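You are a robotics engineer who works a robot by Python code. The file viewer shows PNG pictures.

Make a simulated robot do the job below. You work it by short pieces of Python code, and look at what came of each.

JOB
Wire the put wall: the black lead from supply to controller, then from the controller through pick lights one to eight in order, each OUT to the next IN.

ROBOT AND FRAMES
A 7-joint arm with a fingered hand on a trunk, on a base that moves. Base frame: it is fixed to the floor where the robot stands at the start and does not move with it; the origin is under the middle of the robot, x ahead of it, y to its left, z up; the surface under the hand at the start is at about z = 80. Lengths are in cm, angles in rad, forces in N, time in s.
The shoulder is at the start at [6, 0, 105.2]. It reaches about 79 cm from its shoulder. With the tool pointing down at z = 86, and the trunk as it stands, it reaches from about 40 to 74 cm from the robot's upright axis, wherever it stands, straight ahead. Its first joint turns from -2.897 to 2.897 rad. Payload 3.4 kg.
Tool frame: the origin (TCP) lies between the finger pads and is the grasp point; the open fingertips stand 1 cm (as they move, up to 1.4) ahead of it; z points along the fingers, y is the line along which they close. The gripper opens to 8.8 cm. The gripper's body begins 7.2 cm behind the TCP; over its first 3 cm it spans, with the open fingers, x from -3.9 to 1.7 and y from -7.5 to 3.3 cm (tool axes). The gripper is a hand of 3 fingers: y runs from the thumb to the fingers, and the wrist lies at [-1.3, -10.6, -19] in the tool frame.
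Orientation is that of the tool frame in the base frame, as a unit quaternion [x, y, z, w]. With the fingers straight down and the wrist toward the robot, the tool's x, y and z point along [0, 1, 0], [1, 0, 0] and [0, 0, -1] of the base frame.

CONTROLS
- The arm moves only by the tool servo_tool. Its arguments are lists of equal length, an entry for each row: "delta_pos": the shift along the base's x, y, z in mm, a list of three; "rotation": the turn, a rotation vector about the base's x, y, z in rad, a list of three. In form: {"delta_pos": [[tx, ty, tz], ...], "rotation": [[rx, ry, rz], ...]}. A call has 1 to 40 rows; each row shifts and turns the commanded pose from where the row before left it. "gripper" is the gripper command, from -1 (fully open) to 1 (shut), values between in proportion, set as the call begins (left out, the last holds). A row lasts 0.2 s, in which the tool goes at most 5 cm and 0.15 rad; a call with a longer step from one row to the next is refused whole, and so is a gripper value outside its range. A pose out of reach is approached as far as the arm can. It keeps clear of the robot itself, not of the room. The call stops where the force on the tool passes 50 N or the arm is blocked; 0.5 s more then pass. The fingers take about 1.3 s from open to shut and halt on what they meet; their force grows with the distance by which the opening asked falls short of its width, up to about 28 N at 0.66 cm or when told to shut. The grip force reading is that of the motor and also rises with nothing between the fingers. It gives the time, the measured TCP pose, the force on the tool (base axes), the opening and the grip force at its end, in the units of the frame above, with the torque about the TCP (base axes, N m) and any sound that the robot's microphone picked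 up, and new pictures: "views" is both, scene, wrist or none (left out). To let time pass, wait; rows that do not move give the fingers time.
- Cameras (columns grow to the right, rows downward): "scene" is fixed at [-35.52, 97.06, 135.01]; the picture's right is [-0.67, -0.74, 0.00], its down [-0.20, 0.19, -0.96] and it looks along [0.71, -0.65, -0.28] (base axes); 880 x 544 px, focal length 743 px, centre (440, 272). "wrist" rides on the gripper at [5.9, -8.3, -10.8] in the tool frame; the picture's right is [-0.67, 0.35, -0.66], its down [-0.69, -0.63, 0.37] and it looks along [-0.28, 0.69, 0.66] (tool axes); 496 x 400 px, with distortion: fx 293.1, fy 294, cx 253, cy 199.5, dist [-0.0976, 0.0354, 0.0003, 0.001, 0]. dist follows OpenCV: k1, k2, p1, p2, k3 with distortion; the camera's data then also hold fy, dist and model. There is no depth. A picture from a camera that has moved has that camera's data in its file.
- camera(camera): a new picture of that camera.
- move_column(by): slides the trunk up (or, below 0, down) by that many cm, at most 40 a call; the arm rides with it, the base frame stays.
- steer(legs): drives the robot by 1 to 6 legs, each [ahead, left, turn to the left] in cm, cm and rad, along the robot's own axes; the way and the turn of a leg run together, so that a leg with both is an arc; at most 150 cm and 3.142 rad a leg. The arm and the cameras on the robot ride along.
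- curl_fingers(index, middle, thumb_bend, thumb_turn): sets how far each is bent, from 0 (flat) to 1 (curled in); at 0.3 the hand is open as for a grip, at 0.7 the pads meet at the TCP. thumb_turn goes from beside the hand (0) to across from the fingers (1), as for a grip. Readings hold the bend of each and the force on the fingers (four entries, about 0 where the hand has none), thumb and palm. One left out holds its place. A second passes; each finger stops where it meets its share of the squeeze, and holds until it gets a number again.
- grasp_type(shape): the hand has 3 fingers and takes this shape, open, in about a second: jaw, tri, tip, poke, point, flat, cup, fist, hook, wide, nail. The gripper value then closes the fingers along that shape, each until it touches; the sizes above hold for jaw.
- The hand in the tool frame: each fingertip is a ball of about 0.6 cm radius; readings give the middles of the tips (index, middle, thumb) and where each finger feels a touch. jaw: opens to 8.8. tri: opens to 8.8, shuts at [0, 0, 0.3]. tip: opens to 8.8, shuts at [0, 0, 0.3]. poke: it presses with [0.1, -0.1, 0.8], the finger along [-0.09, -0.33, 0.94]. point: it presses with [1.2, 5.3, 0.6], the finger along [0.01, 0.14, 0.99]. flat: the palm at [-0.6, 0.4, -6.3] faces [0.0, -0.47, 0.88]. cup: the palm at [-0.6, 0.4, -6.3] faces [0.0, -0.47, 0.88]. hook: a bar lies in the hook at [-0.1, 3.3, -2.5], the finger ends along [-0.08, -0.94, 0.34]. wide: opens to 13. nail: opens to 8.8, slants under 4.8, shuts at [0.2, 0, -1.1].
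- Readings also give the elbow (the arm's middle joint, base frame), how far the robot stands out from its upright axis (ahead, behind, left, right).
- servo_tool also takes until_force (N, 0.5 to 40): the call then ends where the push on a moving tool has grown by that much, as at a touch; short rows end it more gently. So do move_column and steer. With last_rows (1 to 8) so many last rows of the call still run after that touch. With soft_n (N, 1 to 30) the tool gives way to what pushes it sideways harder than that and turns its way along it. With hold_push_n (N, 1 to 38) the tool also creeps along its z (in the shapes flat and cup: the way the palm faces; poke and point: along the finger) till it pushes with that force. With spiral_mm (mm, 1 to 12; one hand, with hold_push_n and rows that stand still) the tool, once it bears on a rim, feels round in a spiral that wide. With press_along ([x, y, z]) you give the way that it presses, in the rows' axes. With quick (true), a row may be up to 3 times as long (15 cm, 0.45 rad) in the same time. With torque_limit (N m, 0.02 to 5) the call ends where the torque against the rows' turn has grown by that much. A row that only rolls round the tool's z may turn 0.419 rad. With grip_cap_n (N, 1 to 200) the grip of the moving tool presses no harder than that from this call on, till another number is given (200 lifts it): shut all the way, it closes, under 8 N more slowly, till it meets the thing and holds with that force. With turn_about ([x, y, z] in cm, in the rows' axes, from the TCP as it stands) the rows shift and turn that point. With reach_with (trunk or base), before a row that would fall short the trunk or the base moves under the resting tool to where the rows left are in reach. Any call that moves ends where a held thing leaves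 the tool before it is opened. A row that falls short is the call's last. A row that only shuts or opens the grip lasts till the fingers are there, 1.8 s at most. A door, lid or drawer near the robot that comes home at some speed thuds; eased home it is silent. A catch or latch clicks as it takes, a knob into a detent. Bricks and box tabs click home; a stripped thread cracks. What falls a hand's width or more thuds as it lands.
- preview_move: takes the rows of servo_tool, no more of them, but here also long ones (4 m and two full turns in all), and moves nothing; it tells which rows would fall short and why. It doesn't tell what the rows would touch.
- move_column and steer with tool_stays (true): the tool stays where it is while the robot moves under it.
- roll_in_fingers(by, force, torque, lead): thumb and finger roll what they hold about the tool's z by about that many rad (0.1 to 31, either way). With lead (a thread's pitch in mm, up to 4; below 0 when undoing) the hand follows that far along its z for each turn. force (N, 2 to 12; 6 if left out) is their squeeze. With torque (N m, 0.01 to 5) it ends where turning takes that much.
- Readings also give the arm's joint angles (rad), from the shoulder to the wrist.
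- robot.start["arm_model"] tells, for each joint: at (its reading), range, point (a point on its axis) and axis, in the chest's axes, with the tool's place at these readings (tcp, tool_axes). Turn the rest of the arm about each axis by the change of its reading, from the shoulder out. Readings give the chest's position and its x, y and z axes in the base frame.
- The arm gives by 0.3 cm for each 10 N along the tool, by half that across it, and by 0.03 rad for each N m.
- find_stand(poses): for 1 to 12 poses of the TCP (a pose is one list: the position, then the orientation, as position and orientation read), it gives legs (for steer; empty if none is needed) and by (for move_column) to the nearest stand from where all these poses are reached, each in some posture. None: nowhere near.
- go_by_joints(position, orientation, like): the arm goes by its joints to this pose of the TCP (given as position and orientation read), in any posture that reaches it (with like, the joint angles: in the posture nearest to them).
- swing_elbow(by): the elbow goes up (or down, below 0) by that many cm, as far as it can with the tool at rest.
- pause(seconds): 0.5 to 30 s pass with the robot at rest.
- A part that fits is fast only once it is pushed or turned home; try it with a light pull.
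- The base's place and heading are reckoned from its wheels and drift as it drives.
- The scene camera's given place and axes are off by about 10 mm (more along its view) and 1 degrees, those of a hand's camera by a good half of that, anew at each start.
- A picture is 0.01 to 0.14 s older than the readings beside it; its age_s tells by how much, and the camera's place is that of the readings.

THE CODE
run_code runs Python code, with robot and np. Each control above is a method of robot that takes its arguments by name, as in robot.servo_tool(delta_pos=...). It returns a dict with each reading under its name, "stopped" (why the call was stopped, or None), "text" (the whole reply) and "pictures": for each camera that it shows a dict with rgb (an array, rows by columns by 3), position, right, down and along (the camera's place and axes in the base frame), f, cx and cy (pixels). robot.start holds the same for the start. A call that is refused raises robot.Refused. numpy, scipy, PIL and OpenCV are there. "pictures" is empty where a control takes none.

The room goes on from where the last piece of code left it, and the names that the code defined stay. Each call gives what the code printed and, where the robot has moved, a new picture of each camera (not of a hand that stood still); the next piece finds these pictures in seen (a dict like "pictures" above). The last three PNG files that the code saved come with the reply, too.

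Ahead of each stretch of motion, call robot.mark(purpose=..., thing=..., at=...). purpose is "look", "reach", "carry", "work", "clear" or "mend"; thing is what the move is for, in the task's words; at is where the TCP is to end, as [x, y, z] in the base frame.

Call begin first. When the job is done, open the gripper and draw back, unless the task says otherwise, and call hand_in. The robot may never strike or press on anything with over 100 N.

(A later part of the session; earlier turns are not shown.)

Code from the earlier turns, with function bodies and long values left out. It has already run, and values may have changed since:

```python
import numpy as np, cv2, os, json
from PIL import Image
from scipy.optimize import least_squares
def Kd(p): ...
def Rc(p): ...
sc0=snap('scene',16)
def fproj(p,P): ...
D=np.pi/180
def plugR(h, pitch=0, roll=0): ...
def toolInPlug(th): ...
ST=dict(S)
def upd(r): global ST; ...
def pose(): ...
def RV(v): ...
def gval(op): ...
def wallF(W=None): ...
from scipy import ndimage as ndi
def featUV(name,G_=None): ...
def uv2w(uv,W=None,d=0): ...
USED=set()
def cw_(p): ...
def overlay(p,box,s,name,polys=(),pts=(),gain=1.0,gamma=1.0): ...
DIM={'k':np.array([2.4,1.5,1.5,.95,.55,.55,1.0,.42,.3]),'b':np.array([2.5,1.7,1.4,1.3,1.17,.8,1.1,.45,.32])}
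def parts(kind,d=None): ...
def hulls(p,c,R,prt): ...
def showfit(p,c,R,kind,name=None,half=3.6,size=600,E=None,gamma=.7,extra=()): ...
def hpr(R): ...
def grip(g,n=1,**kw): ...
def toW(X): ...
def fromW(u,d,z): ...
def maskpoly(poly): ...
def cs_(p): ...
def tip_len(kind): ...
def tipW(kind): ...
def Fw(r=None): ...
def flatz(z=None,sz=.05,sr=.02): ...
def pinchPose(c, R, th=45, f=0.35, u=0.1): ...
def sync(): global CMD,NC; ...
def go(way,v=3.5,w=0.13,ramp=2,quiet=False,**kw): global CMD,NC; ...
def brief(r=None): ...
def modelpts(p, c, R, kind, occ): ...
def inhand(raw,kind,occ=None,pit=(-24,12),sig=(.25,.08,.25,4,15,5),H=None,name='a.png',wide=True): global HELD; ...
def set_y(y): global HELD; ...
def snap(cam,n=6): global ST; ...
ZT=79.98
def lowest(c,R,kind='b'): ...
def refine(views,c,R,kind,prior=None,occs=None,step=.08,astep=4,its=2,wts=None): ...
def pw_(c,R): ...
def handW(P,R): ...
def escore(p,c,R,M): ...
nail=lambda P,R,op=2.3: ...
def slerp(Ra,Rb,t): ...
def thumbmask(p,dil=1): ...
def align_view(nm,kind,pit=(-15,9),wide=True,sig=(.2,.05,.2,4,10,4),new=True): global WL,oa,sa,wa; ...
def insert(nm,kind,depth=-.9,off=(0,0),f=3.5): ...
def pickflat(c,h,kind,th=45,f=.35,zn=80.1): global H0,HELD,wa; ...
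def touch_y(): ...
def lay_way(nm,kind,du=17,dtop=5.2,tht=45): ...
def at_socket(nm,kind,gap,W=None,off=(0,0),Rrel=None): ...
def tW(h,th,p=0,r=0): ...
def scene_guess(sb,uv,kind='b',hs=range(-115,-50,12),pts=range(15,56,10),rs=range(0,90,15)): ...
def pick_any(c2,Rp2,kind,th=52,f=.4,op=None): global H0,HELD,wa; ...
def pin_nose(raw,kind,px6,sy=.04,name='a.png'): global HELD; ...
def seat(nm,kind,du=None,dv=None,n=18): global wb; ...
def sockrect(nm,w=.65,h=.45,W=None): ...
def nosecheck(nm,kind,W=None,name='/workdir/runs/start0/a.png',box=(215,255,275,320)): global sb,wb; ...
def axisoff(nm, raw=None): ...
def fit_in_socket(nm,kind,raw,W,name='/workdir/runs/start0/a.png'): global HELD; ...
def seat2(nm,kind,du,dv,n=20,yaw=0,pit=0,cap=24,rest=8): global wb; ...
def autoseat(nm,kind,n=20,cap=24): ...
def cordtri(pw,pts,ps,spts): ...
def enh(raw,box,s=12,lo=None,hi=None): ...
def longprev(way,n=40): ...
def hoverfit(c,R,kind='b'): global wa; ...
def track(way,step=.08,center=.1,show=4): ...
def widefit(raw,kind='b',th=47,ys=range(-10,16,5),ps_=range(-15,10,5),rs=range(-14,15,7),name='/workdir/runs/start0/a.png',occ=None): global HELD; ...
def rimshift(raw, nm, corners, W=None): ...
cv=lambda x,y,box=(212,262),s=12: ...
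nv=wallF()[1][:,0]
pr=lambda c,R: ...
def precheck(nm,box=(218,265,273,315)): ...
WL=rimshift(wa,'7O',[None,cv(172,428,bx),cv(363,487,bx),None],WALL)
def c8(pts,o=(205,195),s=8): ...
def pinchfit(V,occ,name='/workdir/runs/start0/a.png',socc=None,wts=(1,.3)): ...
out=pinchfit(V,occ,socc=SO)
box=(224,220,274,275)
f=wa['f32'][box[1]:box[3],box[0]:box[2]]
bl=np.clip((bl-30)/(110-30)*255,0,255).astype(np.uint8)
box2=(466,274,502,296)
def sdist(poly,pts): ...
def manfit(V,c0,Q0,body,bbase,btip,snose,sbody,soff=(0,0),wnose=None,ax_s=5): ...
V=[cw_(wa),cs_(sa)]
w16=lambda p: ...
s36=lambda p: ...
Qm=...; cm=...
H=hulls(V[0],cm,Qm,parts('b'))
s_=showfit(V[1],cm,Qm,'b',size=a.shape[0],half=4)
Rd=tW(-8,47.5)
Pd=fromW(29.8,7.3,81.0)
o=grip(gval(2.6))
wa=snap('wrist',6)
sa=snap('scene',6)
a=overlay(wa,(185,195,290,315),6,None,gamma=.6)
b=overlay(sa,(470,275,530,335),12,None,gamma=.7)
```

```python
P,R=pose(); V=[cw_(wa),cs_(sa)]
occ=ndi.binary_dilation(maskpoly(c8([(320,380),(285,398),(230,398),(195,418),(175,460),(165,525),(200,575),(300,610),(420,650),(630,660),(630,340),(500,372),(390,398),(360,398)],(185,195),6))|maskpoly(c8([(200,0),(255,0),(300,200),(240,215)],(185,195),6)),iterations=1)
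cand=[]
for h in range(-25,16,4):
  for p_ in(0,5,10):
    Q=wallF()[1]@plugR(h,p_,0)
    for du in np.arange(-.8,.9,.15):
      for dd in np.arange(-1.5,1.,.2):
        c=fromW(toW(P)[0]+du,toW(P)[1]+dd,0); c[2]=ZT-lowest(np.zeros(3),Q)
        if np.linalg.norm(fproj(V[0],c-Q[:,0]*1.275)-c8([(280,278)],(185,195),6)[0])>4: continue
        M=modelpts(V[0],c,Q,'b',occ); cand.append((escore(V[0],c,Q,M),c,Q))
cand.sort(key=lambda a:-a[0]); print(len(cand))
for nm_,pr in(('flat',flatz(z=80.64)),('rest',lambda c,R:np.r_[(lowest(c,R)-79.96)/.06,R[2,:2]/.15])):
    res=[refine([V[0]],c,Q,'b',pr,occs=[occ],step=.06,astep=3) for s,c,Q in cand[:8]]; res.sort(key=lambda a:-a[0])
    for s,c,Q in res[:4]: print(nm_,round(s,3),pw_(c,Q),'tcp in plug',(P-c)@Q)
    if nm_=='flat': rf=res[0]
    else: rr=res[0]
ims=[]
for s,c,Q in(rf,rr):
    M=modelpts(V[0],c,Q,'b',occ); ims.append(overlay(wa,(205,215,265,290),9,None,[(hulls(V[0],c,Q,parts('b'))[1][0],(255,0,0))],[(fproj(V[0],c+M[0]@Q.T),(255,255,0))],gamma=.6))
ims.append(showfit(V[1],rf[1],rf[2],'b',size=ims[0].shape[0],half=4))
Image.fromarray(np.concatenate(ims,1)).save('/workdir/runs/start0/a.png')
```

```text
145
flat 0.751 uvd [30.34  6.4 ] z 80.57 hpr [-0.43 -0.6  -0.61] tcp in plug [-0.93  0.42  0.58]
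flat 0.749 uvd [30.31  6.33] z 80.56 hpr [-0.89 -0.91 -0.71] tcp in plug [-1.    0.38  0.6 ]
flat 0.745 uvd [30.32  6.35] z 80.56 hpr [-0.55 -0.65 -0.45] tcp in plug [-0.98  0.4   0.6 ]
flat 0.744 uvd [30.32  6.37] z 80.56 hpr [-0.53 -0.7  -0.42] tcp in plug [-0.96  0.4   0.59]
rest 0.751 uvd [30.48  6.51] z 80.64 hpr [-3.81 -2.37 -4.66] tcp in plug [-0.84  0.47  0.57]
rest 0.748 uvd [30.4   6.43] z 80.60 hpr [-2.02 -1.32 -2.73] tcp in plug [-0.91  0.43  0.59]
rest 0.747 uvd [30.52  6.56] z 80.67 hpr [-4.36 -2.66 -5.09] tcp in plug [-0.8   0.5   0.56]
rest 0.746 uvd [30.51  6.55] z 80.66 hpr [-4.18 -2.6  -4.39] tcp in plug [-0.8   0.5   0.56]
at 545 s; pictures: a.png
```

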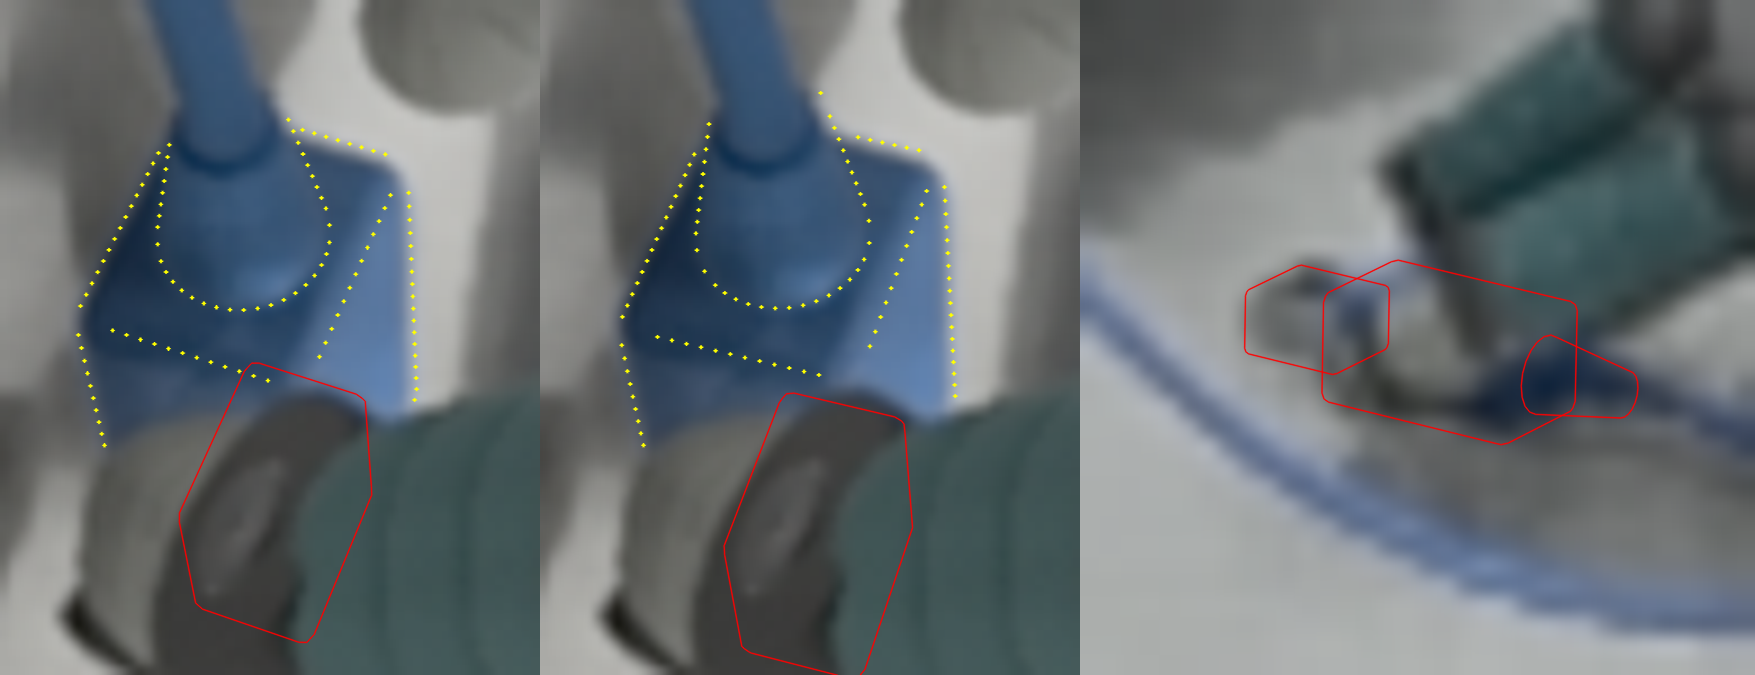

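```python
cG=fromW(30.42,6.48,80.62); hG=-1.5; Rp=wallF()[1]@plugR(hG)
Pg,Rg=pinchPose(cG,Rp,47,f=.42); Pg[2]+=80.17-nail(Pg,Rg); print(toW(Pg))
robot.mark(purpose='mend',thing='plug for 8 IN, gripped square again',at=Pg.round(1).tolist())
sync(); o=go([(Pg,Rg)],v=1.2,ramp=1,until_force=3,grip_cap_n=10.5)
print(o['finger forces'])
if not o['stopped'] and max(o['finger forces'])<.5:
    o=grip(1); print(o['fingertips'])
    wa=snap('wrist'); P,R=pose(); c0=cG+Rp[:,1]*((P-cG)@Rp[:,1]-.03); HELD=(R.T@(c0-P),R.T@Rp)
    c2,Q=inhand(wa,'b',occ=thumbmask(wa,3),pit=(0,0),wide=False,sig=(.12,.04,.1,1.5,1,1.5)); H0=HELD
    c2,Q2=widefit(wa,th=47)
```

```text
[30.4   7.13 81.09]
t 545.7 pos [72.36, -19.06, 81.26] F [-0.3, -0.4, 0.0] open 2.55 ff [0.1, 0.0, 0.1] q [ 0.17  1.25 -0.52  1.3  -1.34 -1.25 -0.23] elb z 115.5   
   err [-0.   -0.04  0.17] [ 0.05  0.05 -0.14]
[0.1, 0.0, 0.0, 0.0, 0.1, 0.0]
t 546.9 pos [72.36, -19.04, 81.28] F [-0.14, 0.15, 0.07] open 0.86 ff [11.2, 0.1, 11.0] q [ 0.17  1.25 -0.52  1.3  -1.34 -1.25 -0.23] elb z 115.5   [[0.01, 0.78, 0.4], None, [-0.01, -0.84, 0.3]]
[[0.03, 1.13, 0.39], [-0.71, -0.28, -4.22], [0.08, -1.16, 0.3]]
inhand 0.67 [ 0.08  0.02  0.03 -0.78 -0.05 -1.18] alt pitch [-0.17 -0.21 -0.13] | rel wall hpr [-2.28 -0.05 -1.18] tip uvd [ 30.53 -19.61   3.95] pinch in plug [-0.57 -0.02  0.31]
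0.689 uvd [30.42  6.4 ] z 80.64 hpr [-2.65 -0.03 -3.02] rel45 [-0.92  1.9  -3.1 ] index [-0.55  1.11  0.3 ] thumb [-0.61 -1.17  0.2 ]
0.688 uvd [30.42  6.39] z 80.66 hpr [-2.98 -1.34 -3.6 ] rel45 [-1.25  0.58 -3.7 ] index [-0.56  1.11  0.3 ] thumb [-0.6  -1.18  0.18]
0.685 uvd [30.4   6.36] z 80.62 hpr [-2.83 -0.02 -2.94] rel45 [-1.11  1.9  -3.03] index [-0.6   1.09  0.31] thumb [-0.65 -1.2   0.22]
0.68 uvd [30.38  6.31] z 80.61 hpr [-2.81 -0.1  -2.28] rel45 [-1.08  1.83 -2.37] index [-0.64  1.07  0.31] thumb [-0.7  -1.22  0.24]
at 547 s; pictures: scene, wrist, a.png
```

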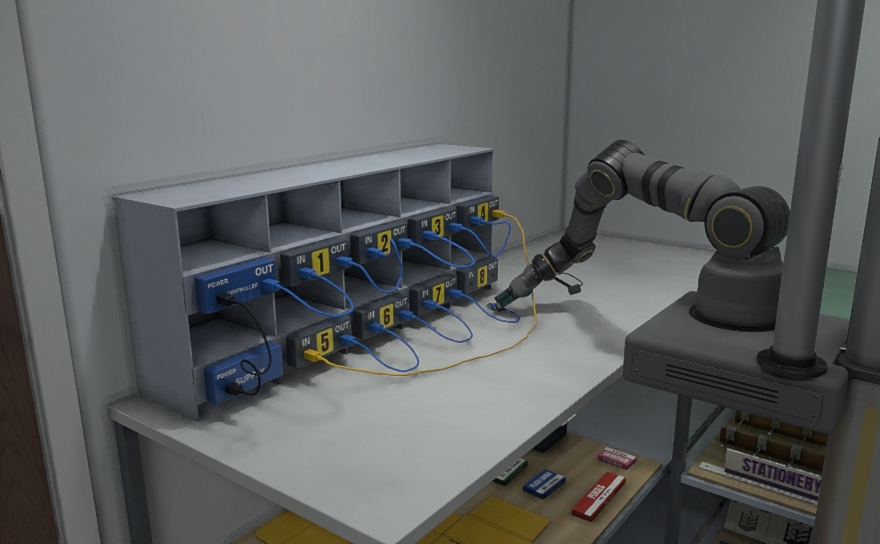

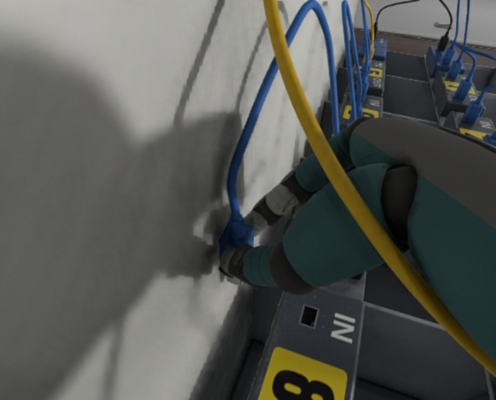

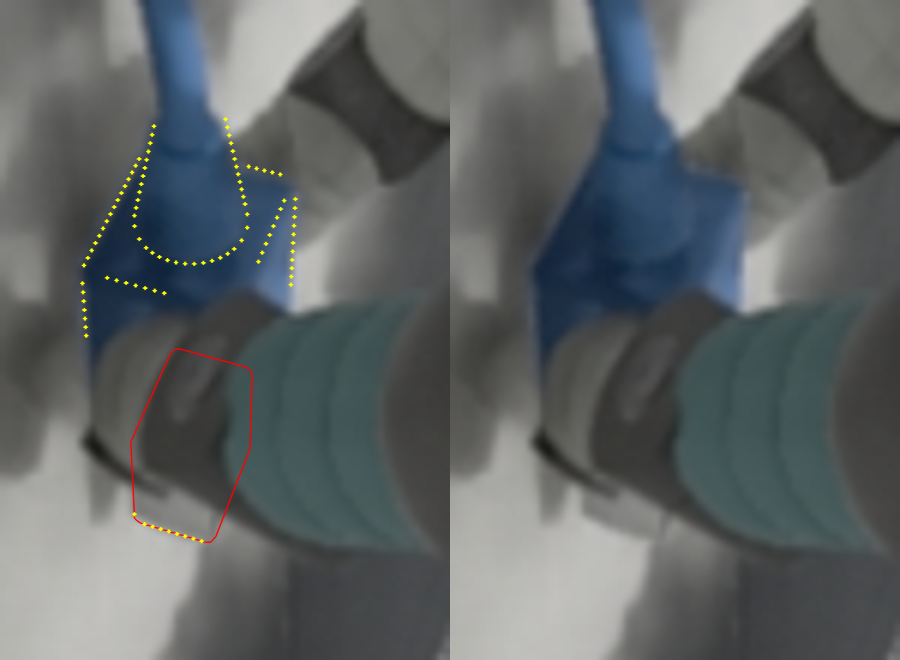

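```python
HELD=((H0[0]+HELD[0])/2,slerp(H0[1],HELD[1],.4)); H0=HELD
P,R=pose(); Pf,Rf=at_socket('8I','b',1.9)
robot.mark(purpose='carry',thing='plug of the lead from 7 OUT to pick light 8 IN',at=Pf.round(1).tolist())
o=go([(P+[0,0,2.2]+(Pf-P)*[.2,.2,0],slerp(R,Rf,.3)),(Pf,Rf)],v=1.2,w=.1,ramp=2,grip_cap_n=11); print(o['fingertips'])
set_y(touch_y()); c3,Q3=align_view('8I','b',pit=(-9,9),sig=(.2,.05,.2,3,8,4)); precheck('8I')
```

```text
t 548.7 pos [74.27, -17.73, 85.89] F [0.4, -0.4, 0.1] open 0.85 ff [11.3, 0.0, 11.4] q [ 0.16  1.2  -0.54  1.23 -1.4  -1.29 -0.1 ] elb z 116.7   [[0.23, 0.86, 0.44], None, [-0.11, -0.82, 0.35]]
   err [0.13 0.03 0.11] [-0.28 -0.01 -0.  ]
[[0.13, 1.07, 0.42], [-0.71, -0.17, -4.86], [-0.12, -1.06, 0.2]]
w8I 8I
Traceback (most recent call last):
  File "code32", line 25, in res
    for f in EXTRA: r.append(f(cw,cs,G,ws))
                             ~^^^^^^^^^^^^
  File "code32", line 33, in <lambda>
    EXTRA=[lambda cw,cs,g,ws:lmres(cw,cs,g,ws)*.05/.15]
                             ~~~~~^^^^^^^^^^^^
  File "code19", line 13, in lmres
    X,_=tri([(corr(p,cw),uv) for p,uv in ob]); r.append((X[2]-z)/.05)
        ~~~^^^^^^^^^^^^^^^^^^^^^^^^^^^^^^^^^^
  File "code2", line 29, in tri
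    v=ray(p,uv);M=np.eye(3)-np.outer(v,v);A+=M;b+=M@p['position']
TypeError: 'numpy.ndarray' object is not callable
at 549 s; pictures: scene, wrist
```

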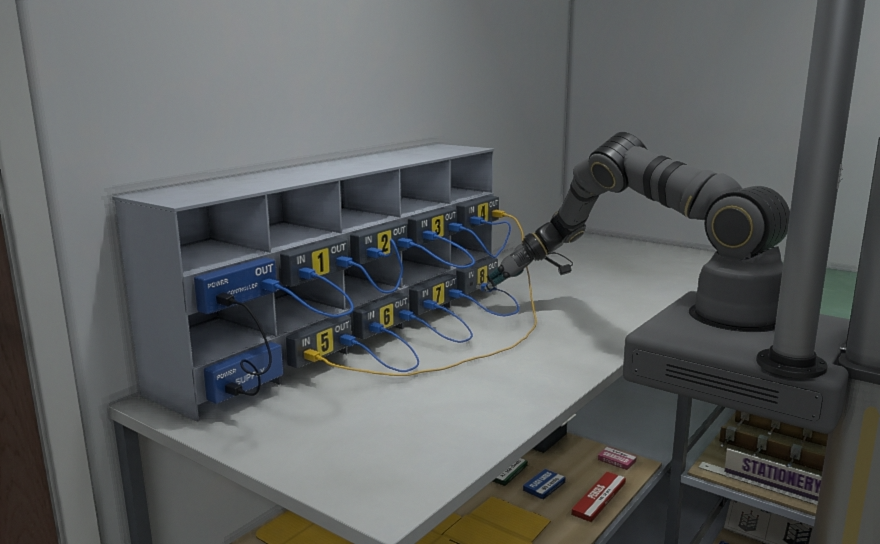

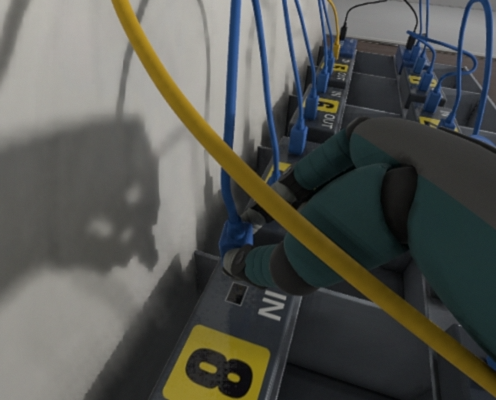

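```python
import linecache, re
src={k:''.join(v[2]) for k,v in linecache.cache.items() if k.startswith('code') and len(v)>2}
defs={}
for k in sorted(src,key=lambda s:int(s[4:]) if s[4:].isdigit() else 0):
    for m in re.finditer(r'^def (\w+)\(',src[k],re.M): defs[m.group(1)]=k
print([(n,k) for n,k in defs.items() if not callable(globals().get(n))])
s=src[defs['ray']]; i=s.index('def ray('); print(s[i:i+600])
```

```text
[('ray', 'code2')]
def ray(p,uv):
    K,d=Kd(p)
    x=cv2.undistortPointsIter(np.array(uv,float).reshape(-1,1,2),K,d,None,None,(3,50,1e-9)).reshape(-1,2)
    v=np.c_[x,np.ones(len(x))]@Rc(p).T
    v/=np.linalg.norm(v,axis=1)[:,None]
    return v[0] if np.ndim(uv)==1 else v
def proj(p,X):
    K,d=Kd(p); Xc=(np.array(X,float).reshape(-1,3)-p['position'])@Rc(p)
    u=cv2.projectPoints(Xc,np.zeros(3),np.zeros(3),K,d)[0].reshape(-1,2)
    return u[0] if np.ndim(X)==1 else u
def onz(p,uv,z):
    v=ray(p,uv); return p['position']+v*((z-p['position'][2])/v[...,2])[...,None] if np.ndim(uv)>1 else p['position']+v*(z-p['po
at 549 s; pictures: none, as the robot has not moved
```

```python
def ray(p,uv):
    K,d=Kd(p)
    x=cv2.undistortPointsIter(np.array(uv,float).reshape(-1,1,2),K,d,None,None,(3,50,1e-9)).reshape(-1,2)
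    v=np.c_[x,np.ones(len(x))]@Rc(p).T
    v/=np.linalg.norm(v,axis=1)[:,None]
    return v[0] if np.ndim(uv)==1 else v
c3,Q3=align_view('8I','b',pit=(-9,9),sig=(.2,.05,.2,3,8,4)); precheck('8I',box=(212,265,267,315))
```

```text
w8I 8I
CW [-0.01  0.71  0.35] [-0.2   0.43 -0.22] WALL [ 73.38  12.18 100.27] 11.44
  w8I 1 mean [-0.91 -0.57] chi 0.58
local shift u,v,d [ 0.01  0.06 -0.02]
inhand 0.59 [ 0.01 -0.   -0.01  1.04 -4.62 -2.34] alt pitch [-4.37 -0.64 -1.38] | rel wall hpr [ 0.75 -4.63 -2.66] tip uvd [ 29.36 -14.72   1.75] pinch in plug [-0.63 -0.02  0.35]
at 549 s; pictures: a.png, b.png
```

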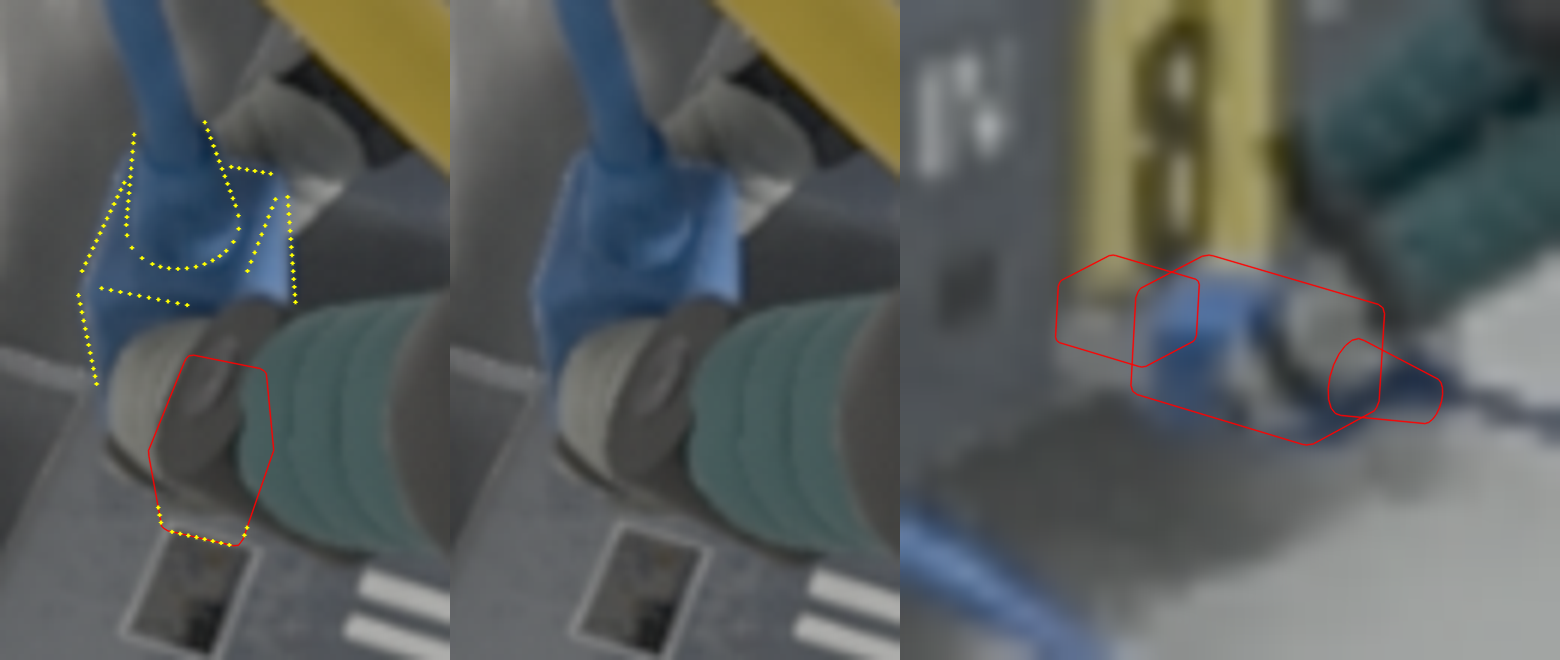

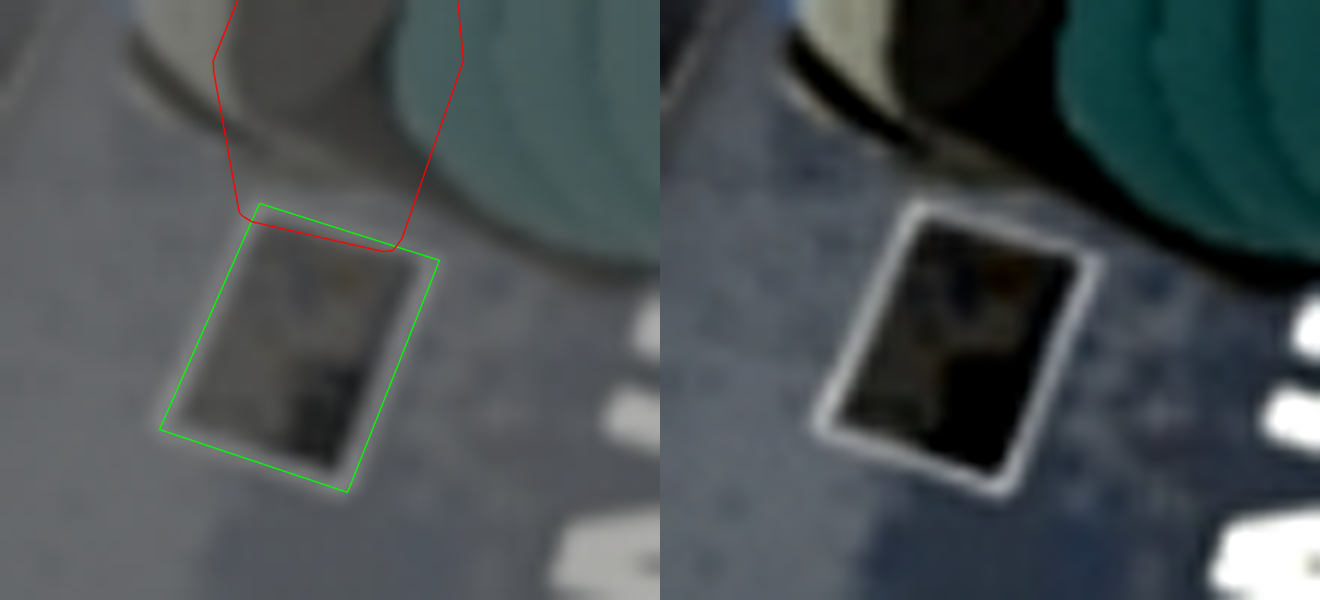

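```python
wa=snap('wrist',16); sa=snap('scene',12)
bx=(216,262,252,290)
a=enh(wa,bx,22,35,75); Image.fromarray(a).save('/workdir/runs/start0/b.png')
RIM=maskpoly(fproj(cw_(wa),sockrect('8I',.8,.6,WL)))
occ=thumbmask(wa,2)|RIM
HELD=H0; set_y(touch_y())
P,R=pose(); c0,Q0=P+R@HELD[0],R@HELD[1]; tt=np.array(ST['fingertips']); print(tt)
V=[cw_(wa),cs_(sa)]
SO=np.zeros((544,880),np.uint8); us=fproj(V[1],P+R@np.array([[0,1.1,.3],[0,2.2,-1.5],[0,2.5,-4]]))
for q,rr_ in zip(us,(4,5,6)): cv2.circle(SO,tuple(int(round(x)) for x in q),rr_,1,-1)
out=pinchfit(V,occ,socc=SO>0)
```

```text
[[ 0.13  1.07  0.42]
 [-0.71 -0.17 -4.86]
 [-0.12 -1.06  0.2 ]]
pinch frame [ 0.64  0.1  -7.23] [29.41  4.85 85.63]
0.633 uvd [29.38  4.38] z 85.27 hpr [ 6.21  0.98 -7.02] index [-0.38  1.05  0.35] thumb [-0.59 -1.1   0.35] tip [29.11  1.94 85.23]
0.631 uvd [29.44  4.44] z 85.30 hpr [ 6.07  0.97 -7.2 ] index [-0.31  1.1   0.34] thumb [-0.52 -1.05  0.33] tip [29.18  1.99 85.25]
0.63 uvd [29.44  4.42] z 85.29 hpr [ 5.07  0.55 -7.67] index [-0.34  1.1   0.35] thumb [-0.51 -1.05  0.33] tip [29.22  1.98 85.27]
0.629 uvd [29.47  4.44] z 85.31 hpr [ 4.44  0.08 -7.56] index [-0.34  1.12  0.33] thumb [-0.48 -1.03  0.32] tip [29.27  1.99 85.31]
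0.626 uvd [29.44  4.45] z 85.30 hpr [ 5.93  0.83 -7.34] index [-0.3   1.1   0.33] thumb [-0.5  -1.05  0.33] tip [29.18  2.01 85.27]
0.625 uvd [29.43  4.43] z 85.29 hpr [ 6.18  1.07 -7.3 ] index [-0.32  1.09  0.34] thumb [-0.53 -1.05  0.34] tip [29.16  1.99 85.24]
at 549 s; pictures: b.png, a.png
```

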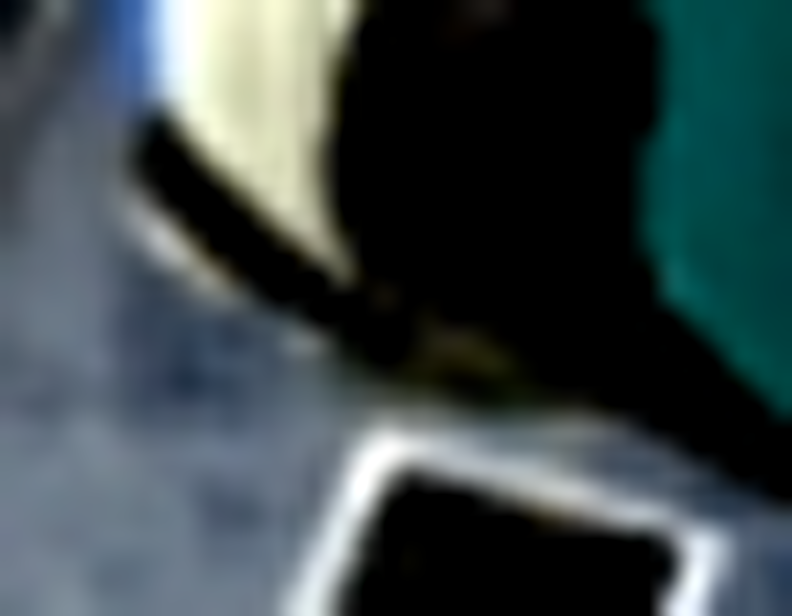

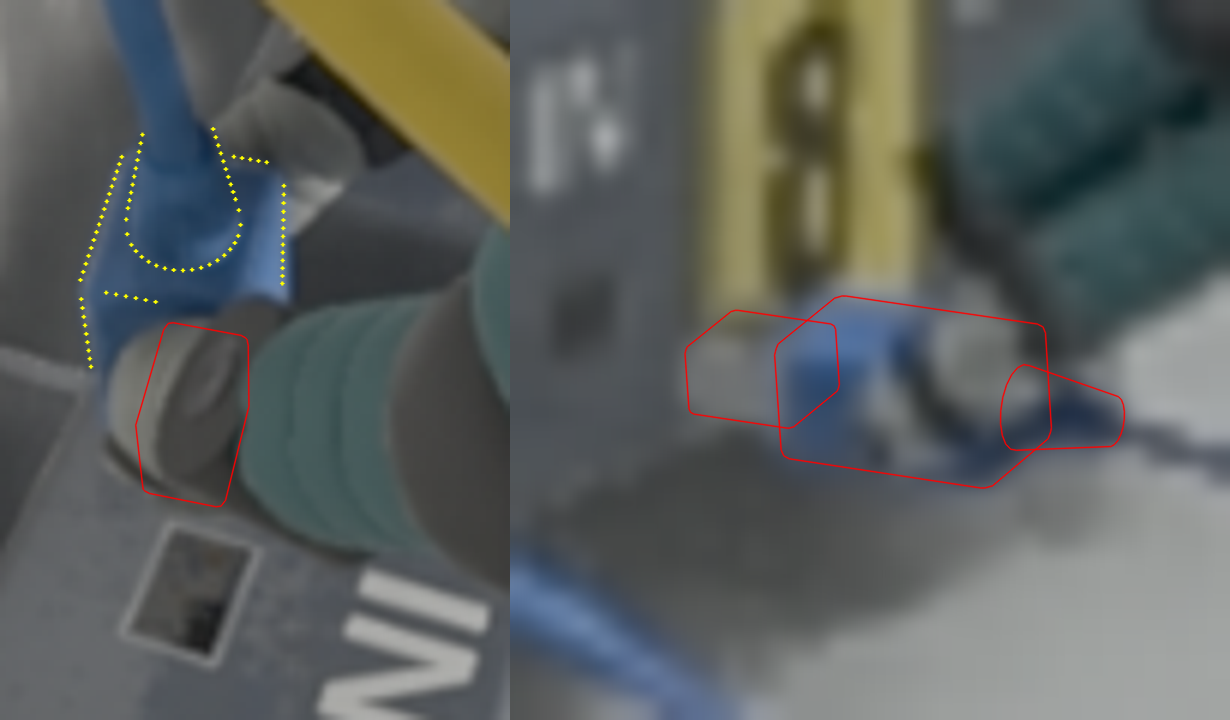

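```python
P,R=pose(); s,c,Q=out[3]; HELD=(R.T@(c-P),R.T@Q)
c,Q=pin_nose(wa,'b',(194,510),name='/workdir/runs/start0/a.png')
# the same from the table grip turned by the change of the pinch axis
t0=np.array([[0.03,1.13,0.39],[0.08,-1.16,0.3]]); t1=np.array([[0.13,1.07,0.42],[-0.12,-1.06,0.2]])
a0=t0[0]-t0[1]; a1=t1[0]-t1[1]; a0/=np.linalg.norm(a0); a1/=np.linalg.norm(a1); T=RV(np.cross(a0,a1))
ck=t1.mean(0)+T@(H0[0]-t0.mean(0)); Qk=T@H0[1]; print('kinematic',pw_(P+R@ck,R@Qk),'tip',toW(P+R@(ck+Qk[:,0]*tip_len('b'))))
print('pinned',pw_(c,Q),toW(c+Q[:,0]*tip_len('b')),'socket',toW(uv2w(featUV('8I'),WL,0)))
precheck('8I',box=(212,265,267,315))
```

```text
pinned 0.62 hpr [ 5.24 -1.14 -7.12] tip [ 29.25 -14.87   2.01] res [-0.11  0.02]
kinematic uvd [29.41  4.27] z 85.38 hpr [ 2.4   0.39 -8.54] tip [29.3   1.82 85.36]
pinned uvd [29.47  4.46] z 85.35 hpr [ 5.24 -1.14 -7.12] [29.25  2.01 85.39] socket [29.51 -0.02 85.33]
at 549 s; pictures: a.png, b.png
```

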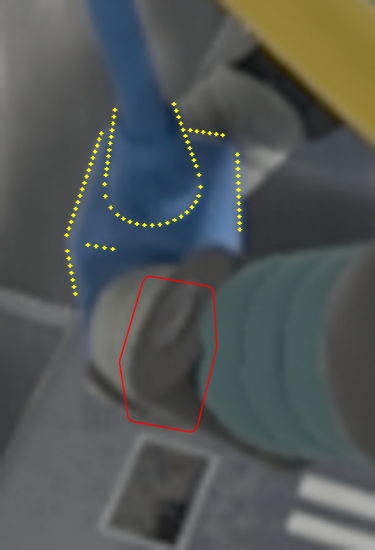

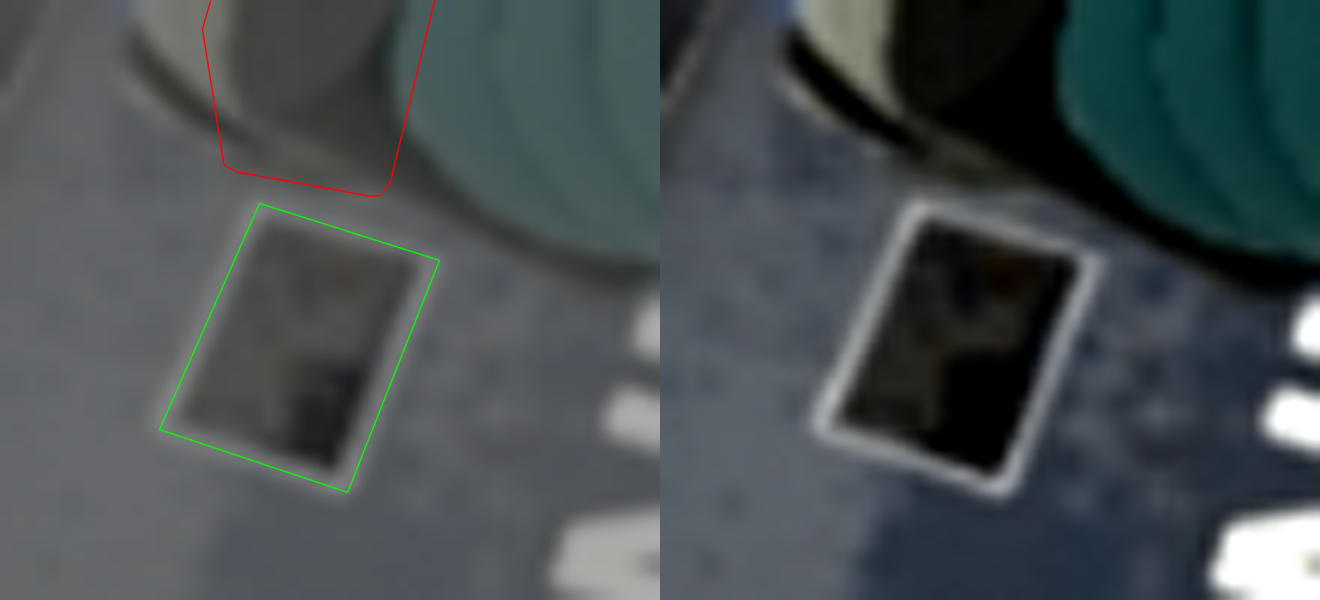

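```python
Qa=slerp(HELD[1],Qk,.5); tipa=(HELD[0]+HELD[1][:,0]*tip_len('b')+ck+Qk[:,0]*tip_len('b'))/2
Qa=Qa@plugR(0,0,1.5); HELD=(tipa-Qa[:,0]*tip_len('b'),Qa)
o=insert('8I','b',off=(.01,0)); print(o['fingertips'],o['stopped']); nosecheck('8I','b',W=WL,box=(205,245,270,315))
```

```text
t 550.8 pos [76.68, -17.33, 85.71] F [2.4, 0.1, -0.3] open 0.84 ff [10.9, 0.1, 11.4] q [ 0.22  1.29 -0.49  1.05 -1.36 -1.3   0.04] elb z 114.44 STOP stopped in row 7: the force on the tool changed by as much as was aske  [[0.2, 0.77, 0.32], None, [-0.1, -0.82, 0.33]]
   err [-0.35 -0.14 -0.11] [ 0.48 -0.29  0.47]
tip [ 29.56 -15.03  -0.55] F [ 0.38 -0.3  -2.37]
[[0.13, 1.07, 0.42], [-0.71, -0.17, -4.86], [-0.24, -1.09, 0.2]] stopped in row 7: the force on the tool changed by as much as was asked; the commanded pose now lies on the row's line, as far along as the tool got
tip [ 29.47 -14.98  -0.41] hpr [ 0.3  -0.3   0.31]
at 551 s; pictures: scene, wrist, a.png
```

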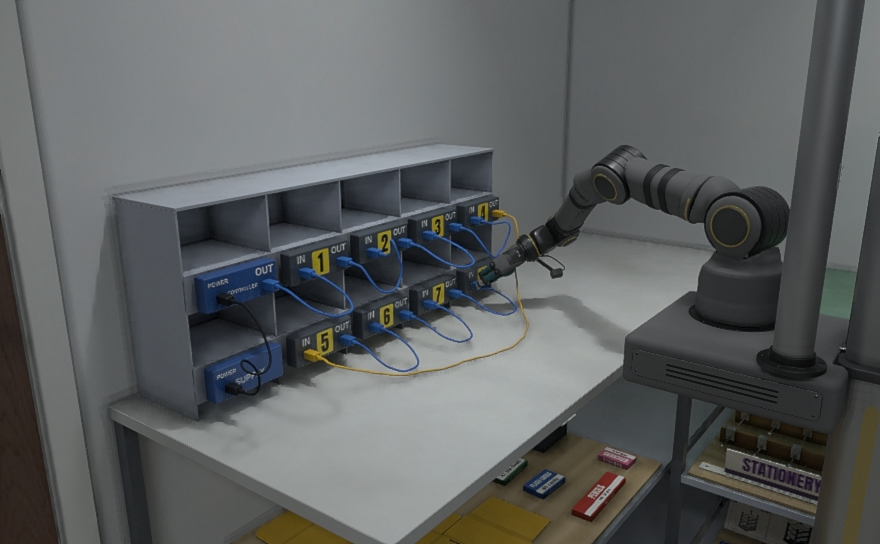

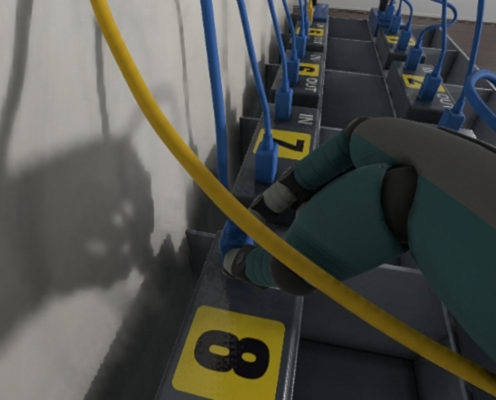

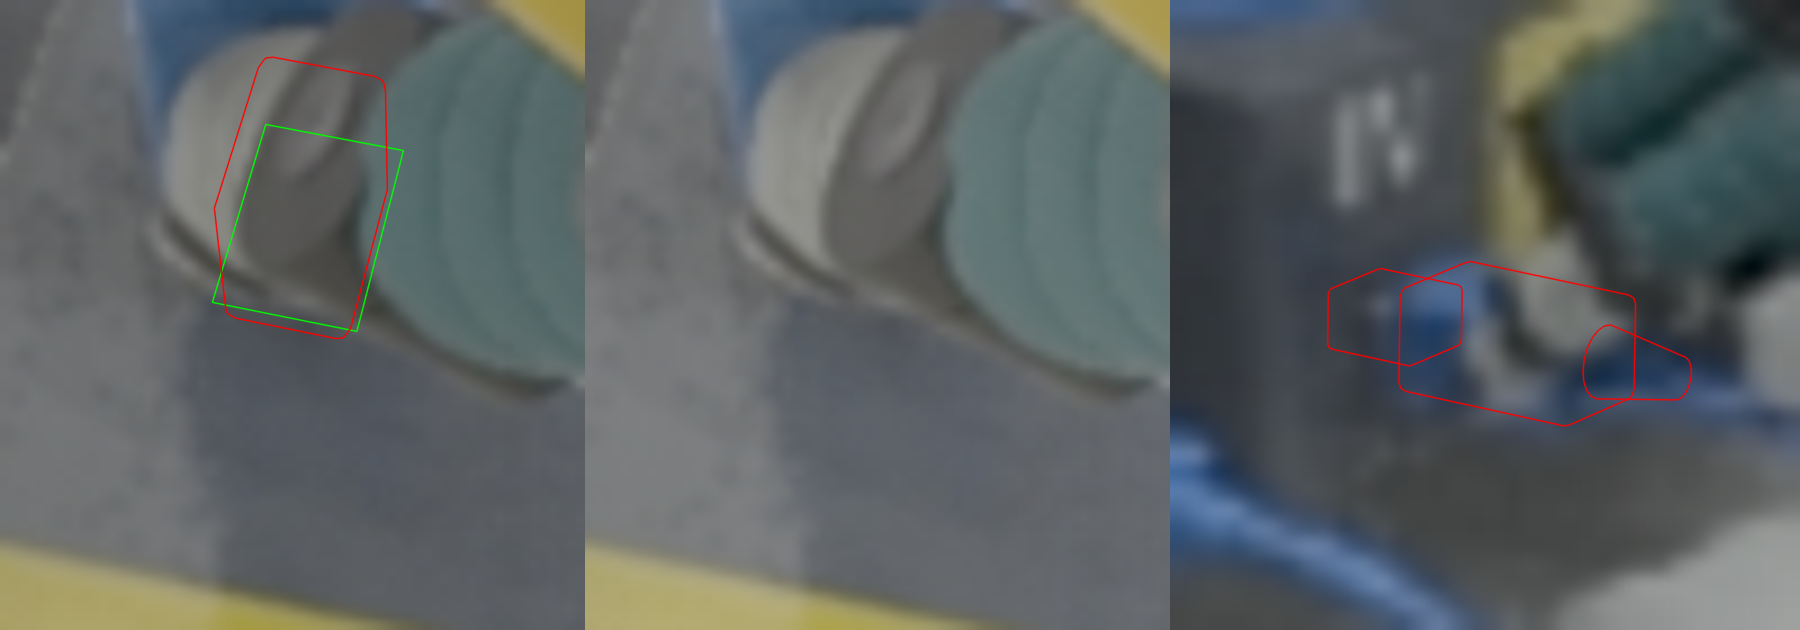

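```python
P,R=pose(); print('hand vs nominal', hpr(wallF()[1].T@R@toolInPlug(47).T)); handW(P,R)
```

```text
hand vs nominal [-3.06  0.54  8.26]
{'index': [27.2, 2.4, 85.9], 'thumb': [31.7, 2.7, 85.2], 'knuckle': [26.9, 7.0, 90.3], 'palm': [32.1, 8.0, 91.7], 'flange': [36.8, 12.0, 94.9], 'wrist': [41.3, 16.3, 98.1], 'cam': [38.8, 15.5, 88.1], 'thumbbase': [34.3, 5.9, 87.8]}
at 551 s; pictures: none, as the robot has not moved
```

```python
Rw=wallF()[1]; rows=4
dd=(-Rw[:,1]*.02+Rw[:,2]*-.05)*10/rows; rr_=(Rw[:,2]*5.+Rw[:,0]*-4.5)*D/rows
o=upd(robot.servo_tool(delta_pos=[dd.tolist()]*rows+[[0,0,0]]*8,rotation=[rr_.tolist()]*rows+[[0,0,0]]*8,hold_push_n=20,press_along=Rw[:,0].tolist(),grip_cap_n=22)); brief(o)
Fe=-np.array(o['contact_force'])@Rw[:,0]; print('tip',tipW('b'),'F',Fw(),'end',Fe,o['fingertips']); print(o['text'][-400:])
if 'heard' in o:
    r_=-Rw[:,2]*1.6*D/3; d_=(.052*Fe+.25)*10
    o=upd(robot.servo_tool(delta_pos=[(-Rw[:,0]*d_/3).tolist()]*3+[[0,0,0]]*3,rotation=[r_.tolist()]*3+[[0,0,0]]*3)); brief(o); print('pull',Fw()); USED.add('8I')
else: nosecheck('8I','b',W=WL,box=(205,245,270,315))
```

```text
t 553.3 pos [77.62, -17.28, 85.91] F [-16.12, -2.33, 1.87] open 0.82 ff [25.8, 0.1, 25.1] q [ 0.24  1.37 -0.53  0.85 -1.44 -1.31  0.12] elb z 112.42  HEARD snap [[0.07, 0.87, 0.33], None, [0.17, -0.75, 0.17]]
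tip [ 29.46 -14.86  -1.46] F [-0.91  1.87 16.26] end 19.649291552363927 [[0.15, 1.03, 0.37], [-0.71, -0.17, -4.86], [0.21, -1.05, 0.2]]
374, -0.534, 0.848, -1.435, -1.312, 0.115]
elbow: [42.42, -19.34, 112.42]
joints allow a turn about the tool's z of: [6.283, -5.411]
trunk travel left (down, up): [-57.4, 1.6]
robot x, y, heading: [10.71, -17.63, 0.201]
stands out: [67.2, 27.8, 26.3, 29.6]
chest position: [10.24, -17.85, 110.06]
chest axes: [[0.9812, 0.1928, 0.0024], [-0.1928, 0.9812, -0.0003], [-0.0024, -0.0002, 1.0]]
heard: snap
t 554.6 pos [77.24, -17.28, 85.66] F [4.28, 0.08, 0.88] open 0.75 ff [22.4, 0.0, 23.2] q [ 0.21  1.32 -0.53  0.97 -1.41 -1.29  0.06] elb z 113.96   [[0.04, 0.89, 0.37], None, [0.0, -0.74, 0.19]]
pull [ 0.77  0.88 -4.21]
at 555 s; pictures: scene, wrist
```

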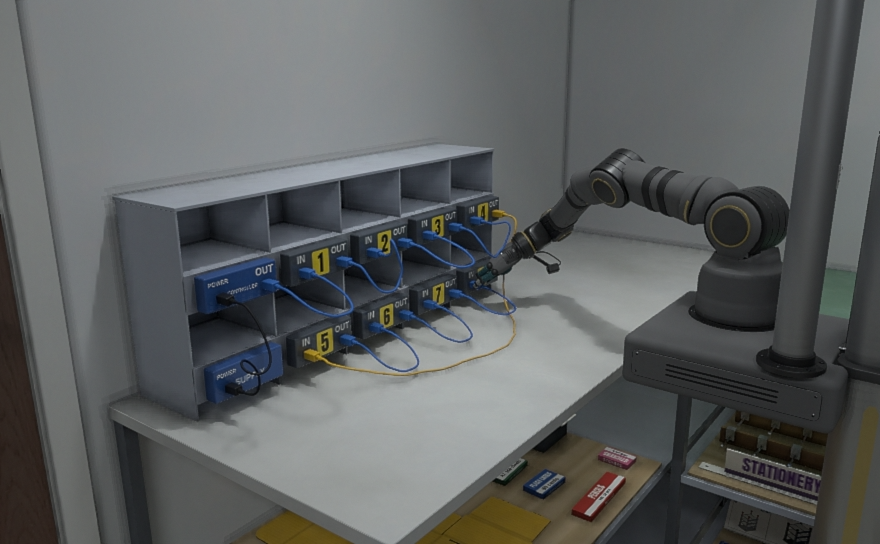

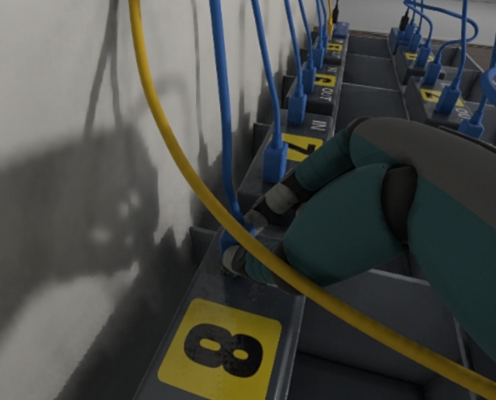

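```python
P,R=pose()
way=[(P-nv*2.6+[0,0,1.8],R),(fromW(27,13,88),tW(-2,46)),(fromW(26.5,21,89.5),tW(-2,48))]
endp=(fromW(27,28,96),tW(-2,55))
o=longprev(way+[endp])
if 'every row' in o['text']:
    robot.mark(purpose='clear',thing='plug in pick light 8 IN',at=endp[0].round(1).tolist())
    grip(gval(3.3),grip_cap_n=12); sync()
    o=go(way+[endp],v=2.5,w=.1,ramp=2,until_force=8); print(o['stopped'])
```

```text
[1 2 3 5] every row is in reach

t 557.0 pos [77.23, -17.26, 85.71] F [0.66, -0.27, -0.1] open 3.16 ff [0.0, 0.1, 0.0] q [ 0.21  1.32 -0.53  0.96 -1.41 -1.29  0.07] elb z 113.96   
t 569.2 pos [51.02, -19.83, 96.07] F [-0.3, 0.0, 0.5] open 3.16 ff [0.0, 0.0, 0.0] q [ 0.02  0.4  -0.83  2.41 -1.61 -1.38 -0.69] elb z 133.38   
   err [-0.27  0.01  0.07] [0.1  0.03 0.06]
None
at 569 s; pictures: scene, wrist
```

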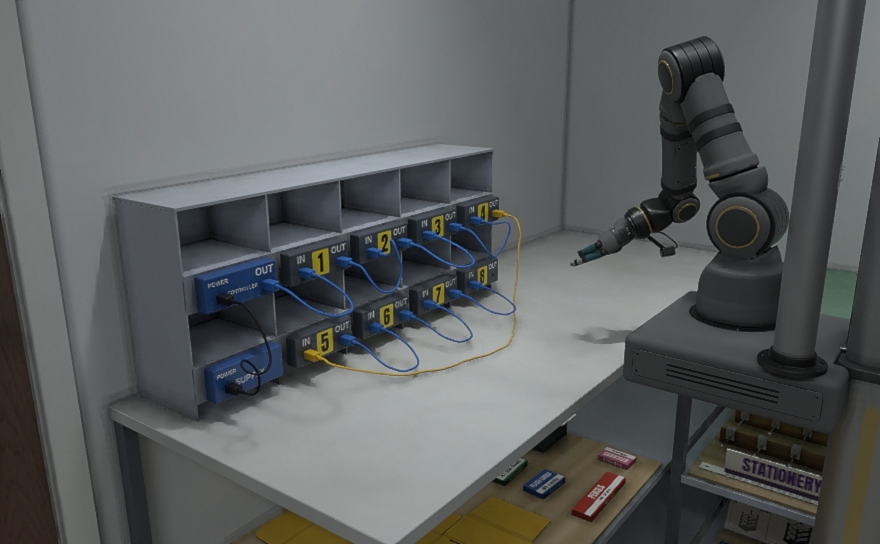

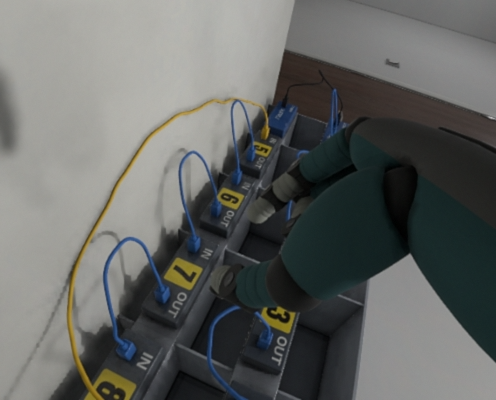

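```python
sa=snap('scene',16); p_=cs_(sa); print(sorted(USED))
overlay(sa,(180,180,540,420),4.5,'/workdir/runs/start0/a.png',gamma=.8)
ims=[]; Rw=wallF()[1]
for nm in sorted(USED):
    kind='b' if nm[0].isdigit() or nm=='cO' else 'k'
    c=uv2w(featUV(nm),None,DIM[kind][0]/2); u=fproj(p_,c); k=p_['f']/((c-p_['position'])@p_['along']); r=3.6*k
    bx=[u[0]-r,u[1]-r*.75,u[0]+r,u[1]+r*.75]
    H=hulls(p_,c,Rw,parts(kind))
    a=cv2.resize(overlay(sa,bx,280/(2*r),None,[(H[0][0],(255,0,0))],gamma=.7),(280,210)); cv2.putText(a,nm,(4,18),0,.6,(0,255,0),1); ims.append(a)
while len(ims)%6: ims.append(np.zeros_like(ims[0]))
Image.fromarray(np.concatenate([np.concatenate(ims[i:i+6],1) for i in range(0,len(ims),6)],0)).save('/workdir/runs/start0/b.png')
Image.fromarray(np.concatenate([cv2.resize(sc0['rgb'],(880,544)),sa['rgb']],1)).save('/workdir/runs/start0/c.png')
```

```text
['1I', '1O', '2I', '2O', '3I', '3O', '4I', '4O', '5I', '5O', '6I', '6O', '7I', '7O', '8I', 'cO', 'cP', 'sP']
at 569 s; pictures: a.png, b.png, c.png
```

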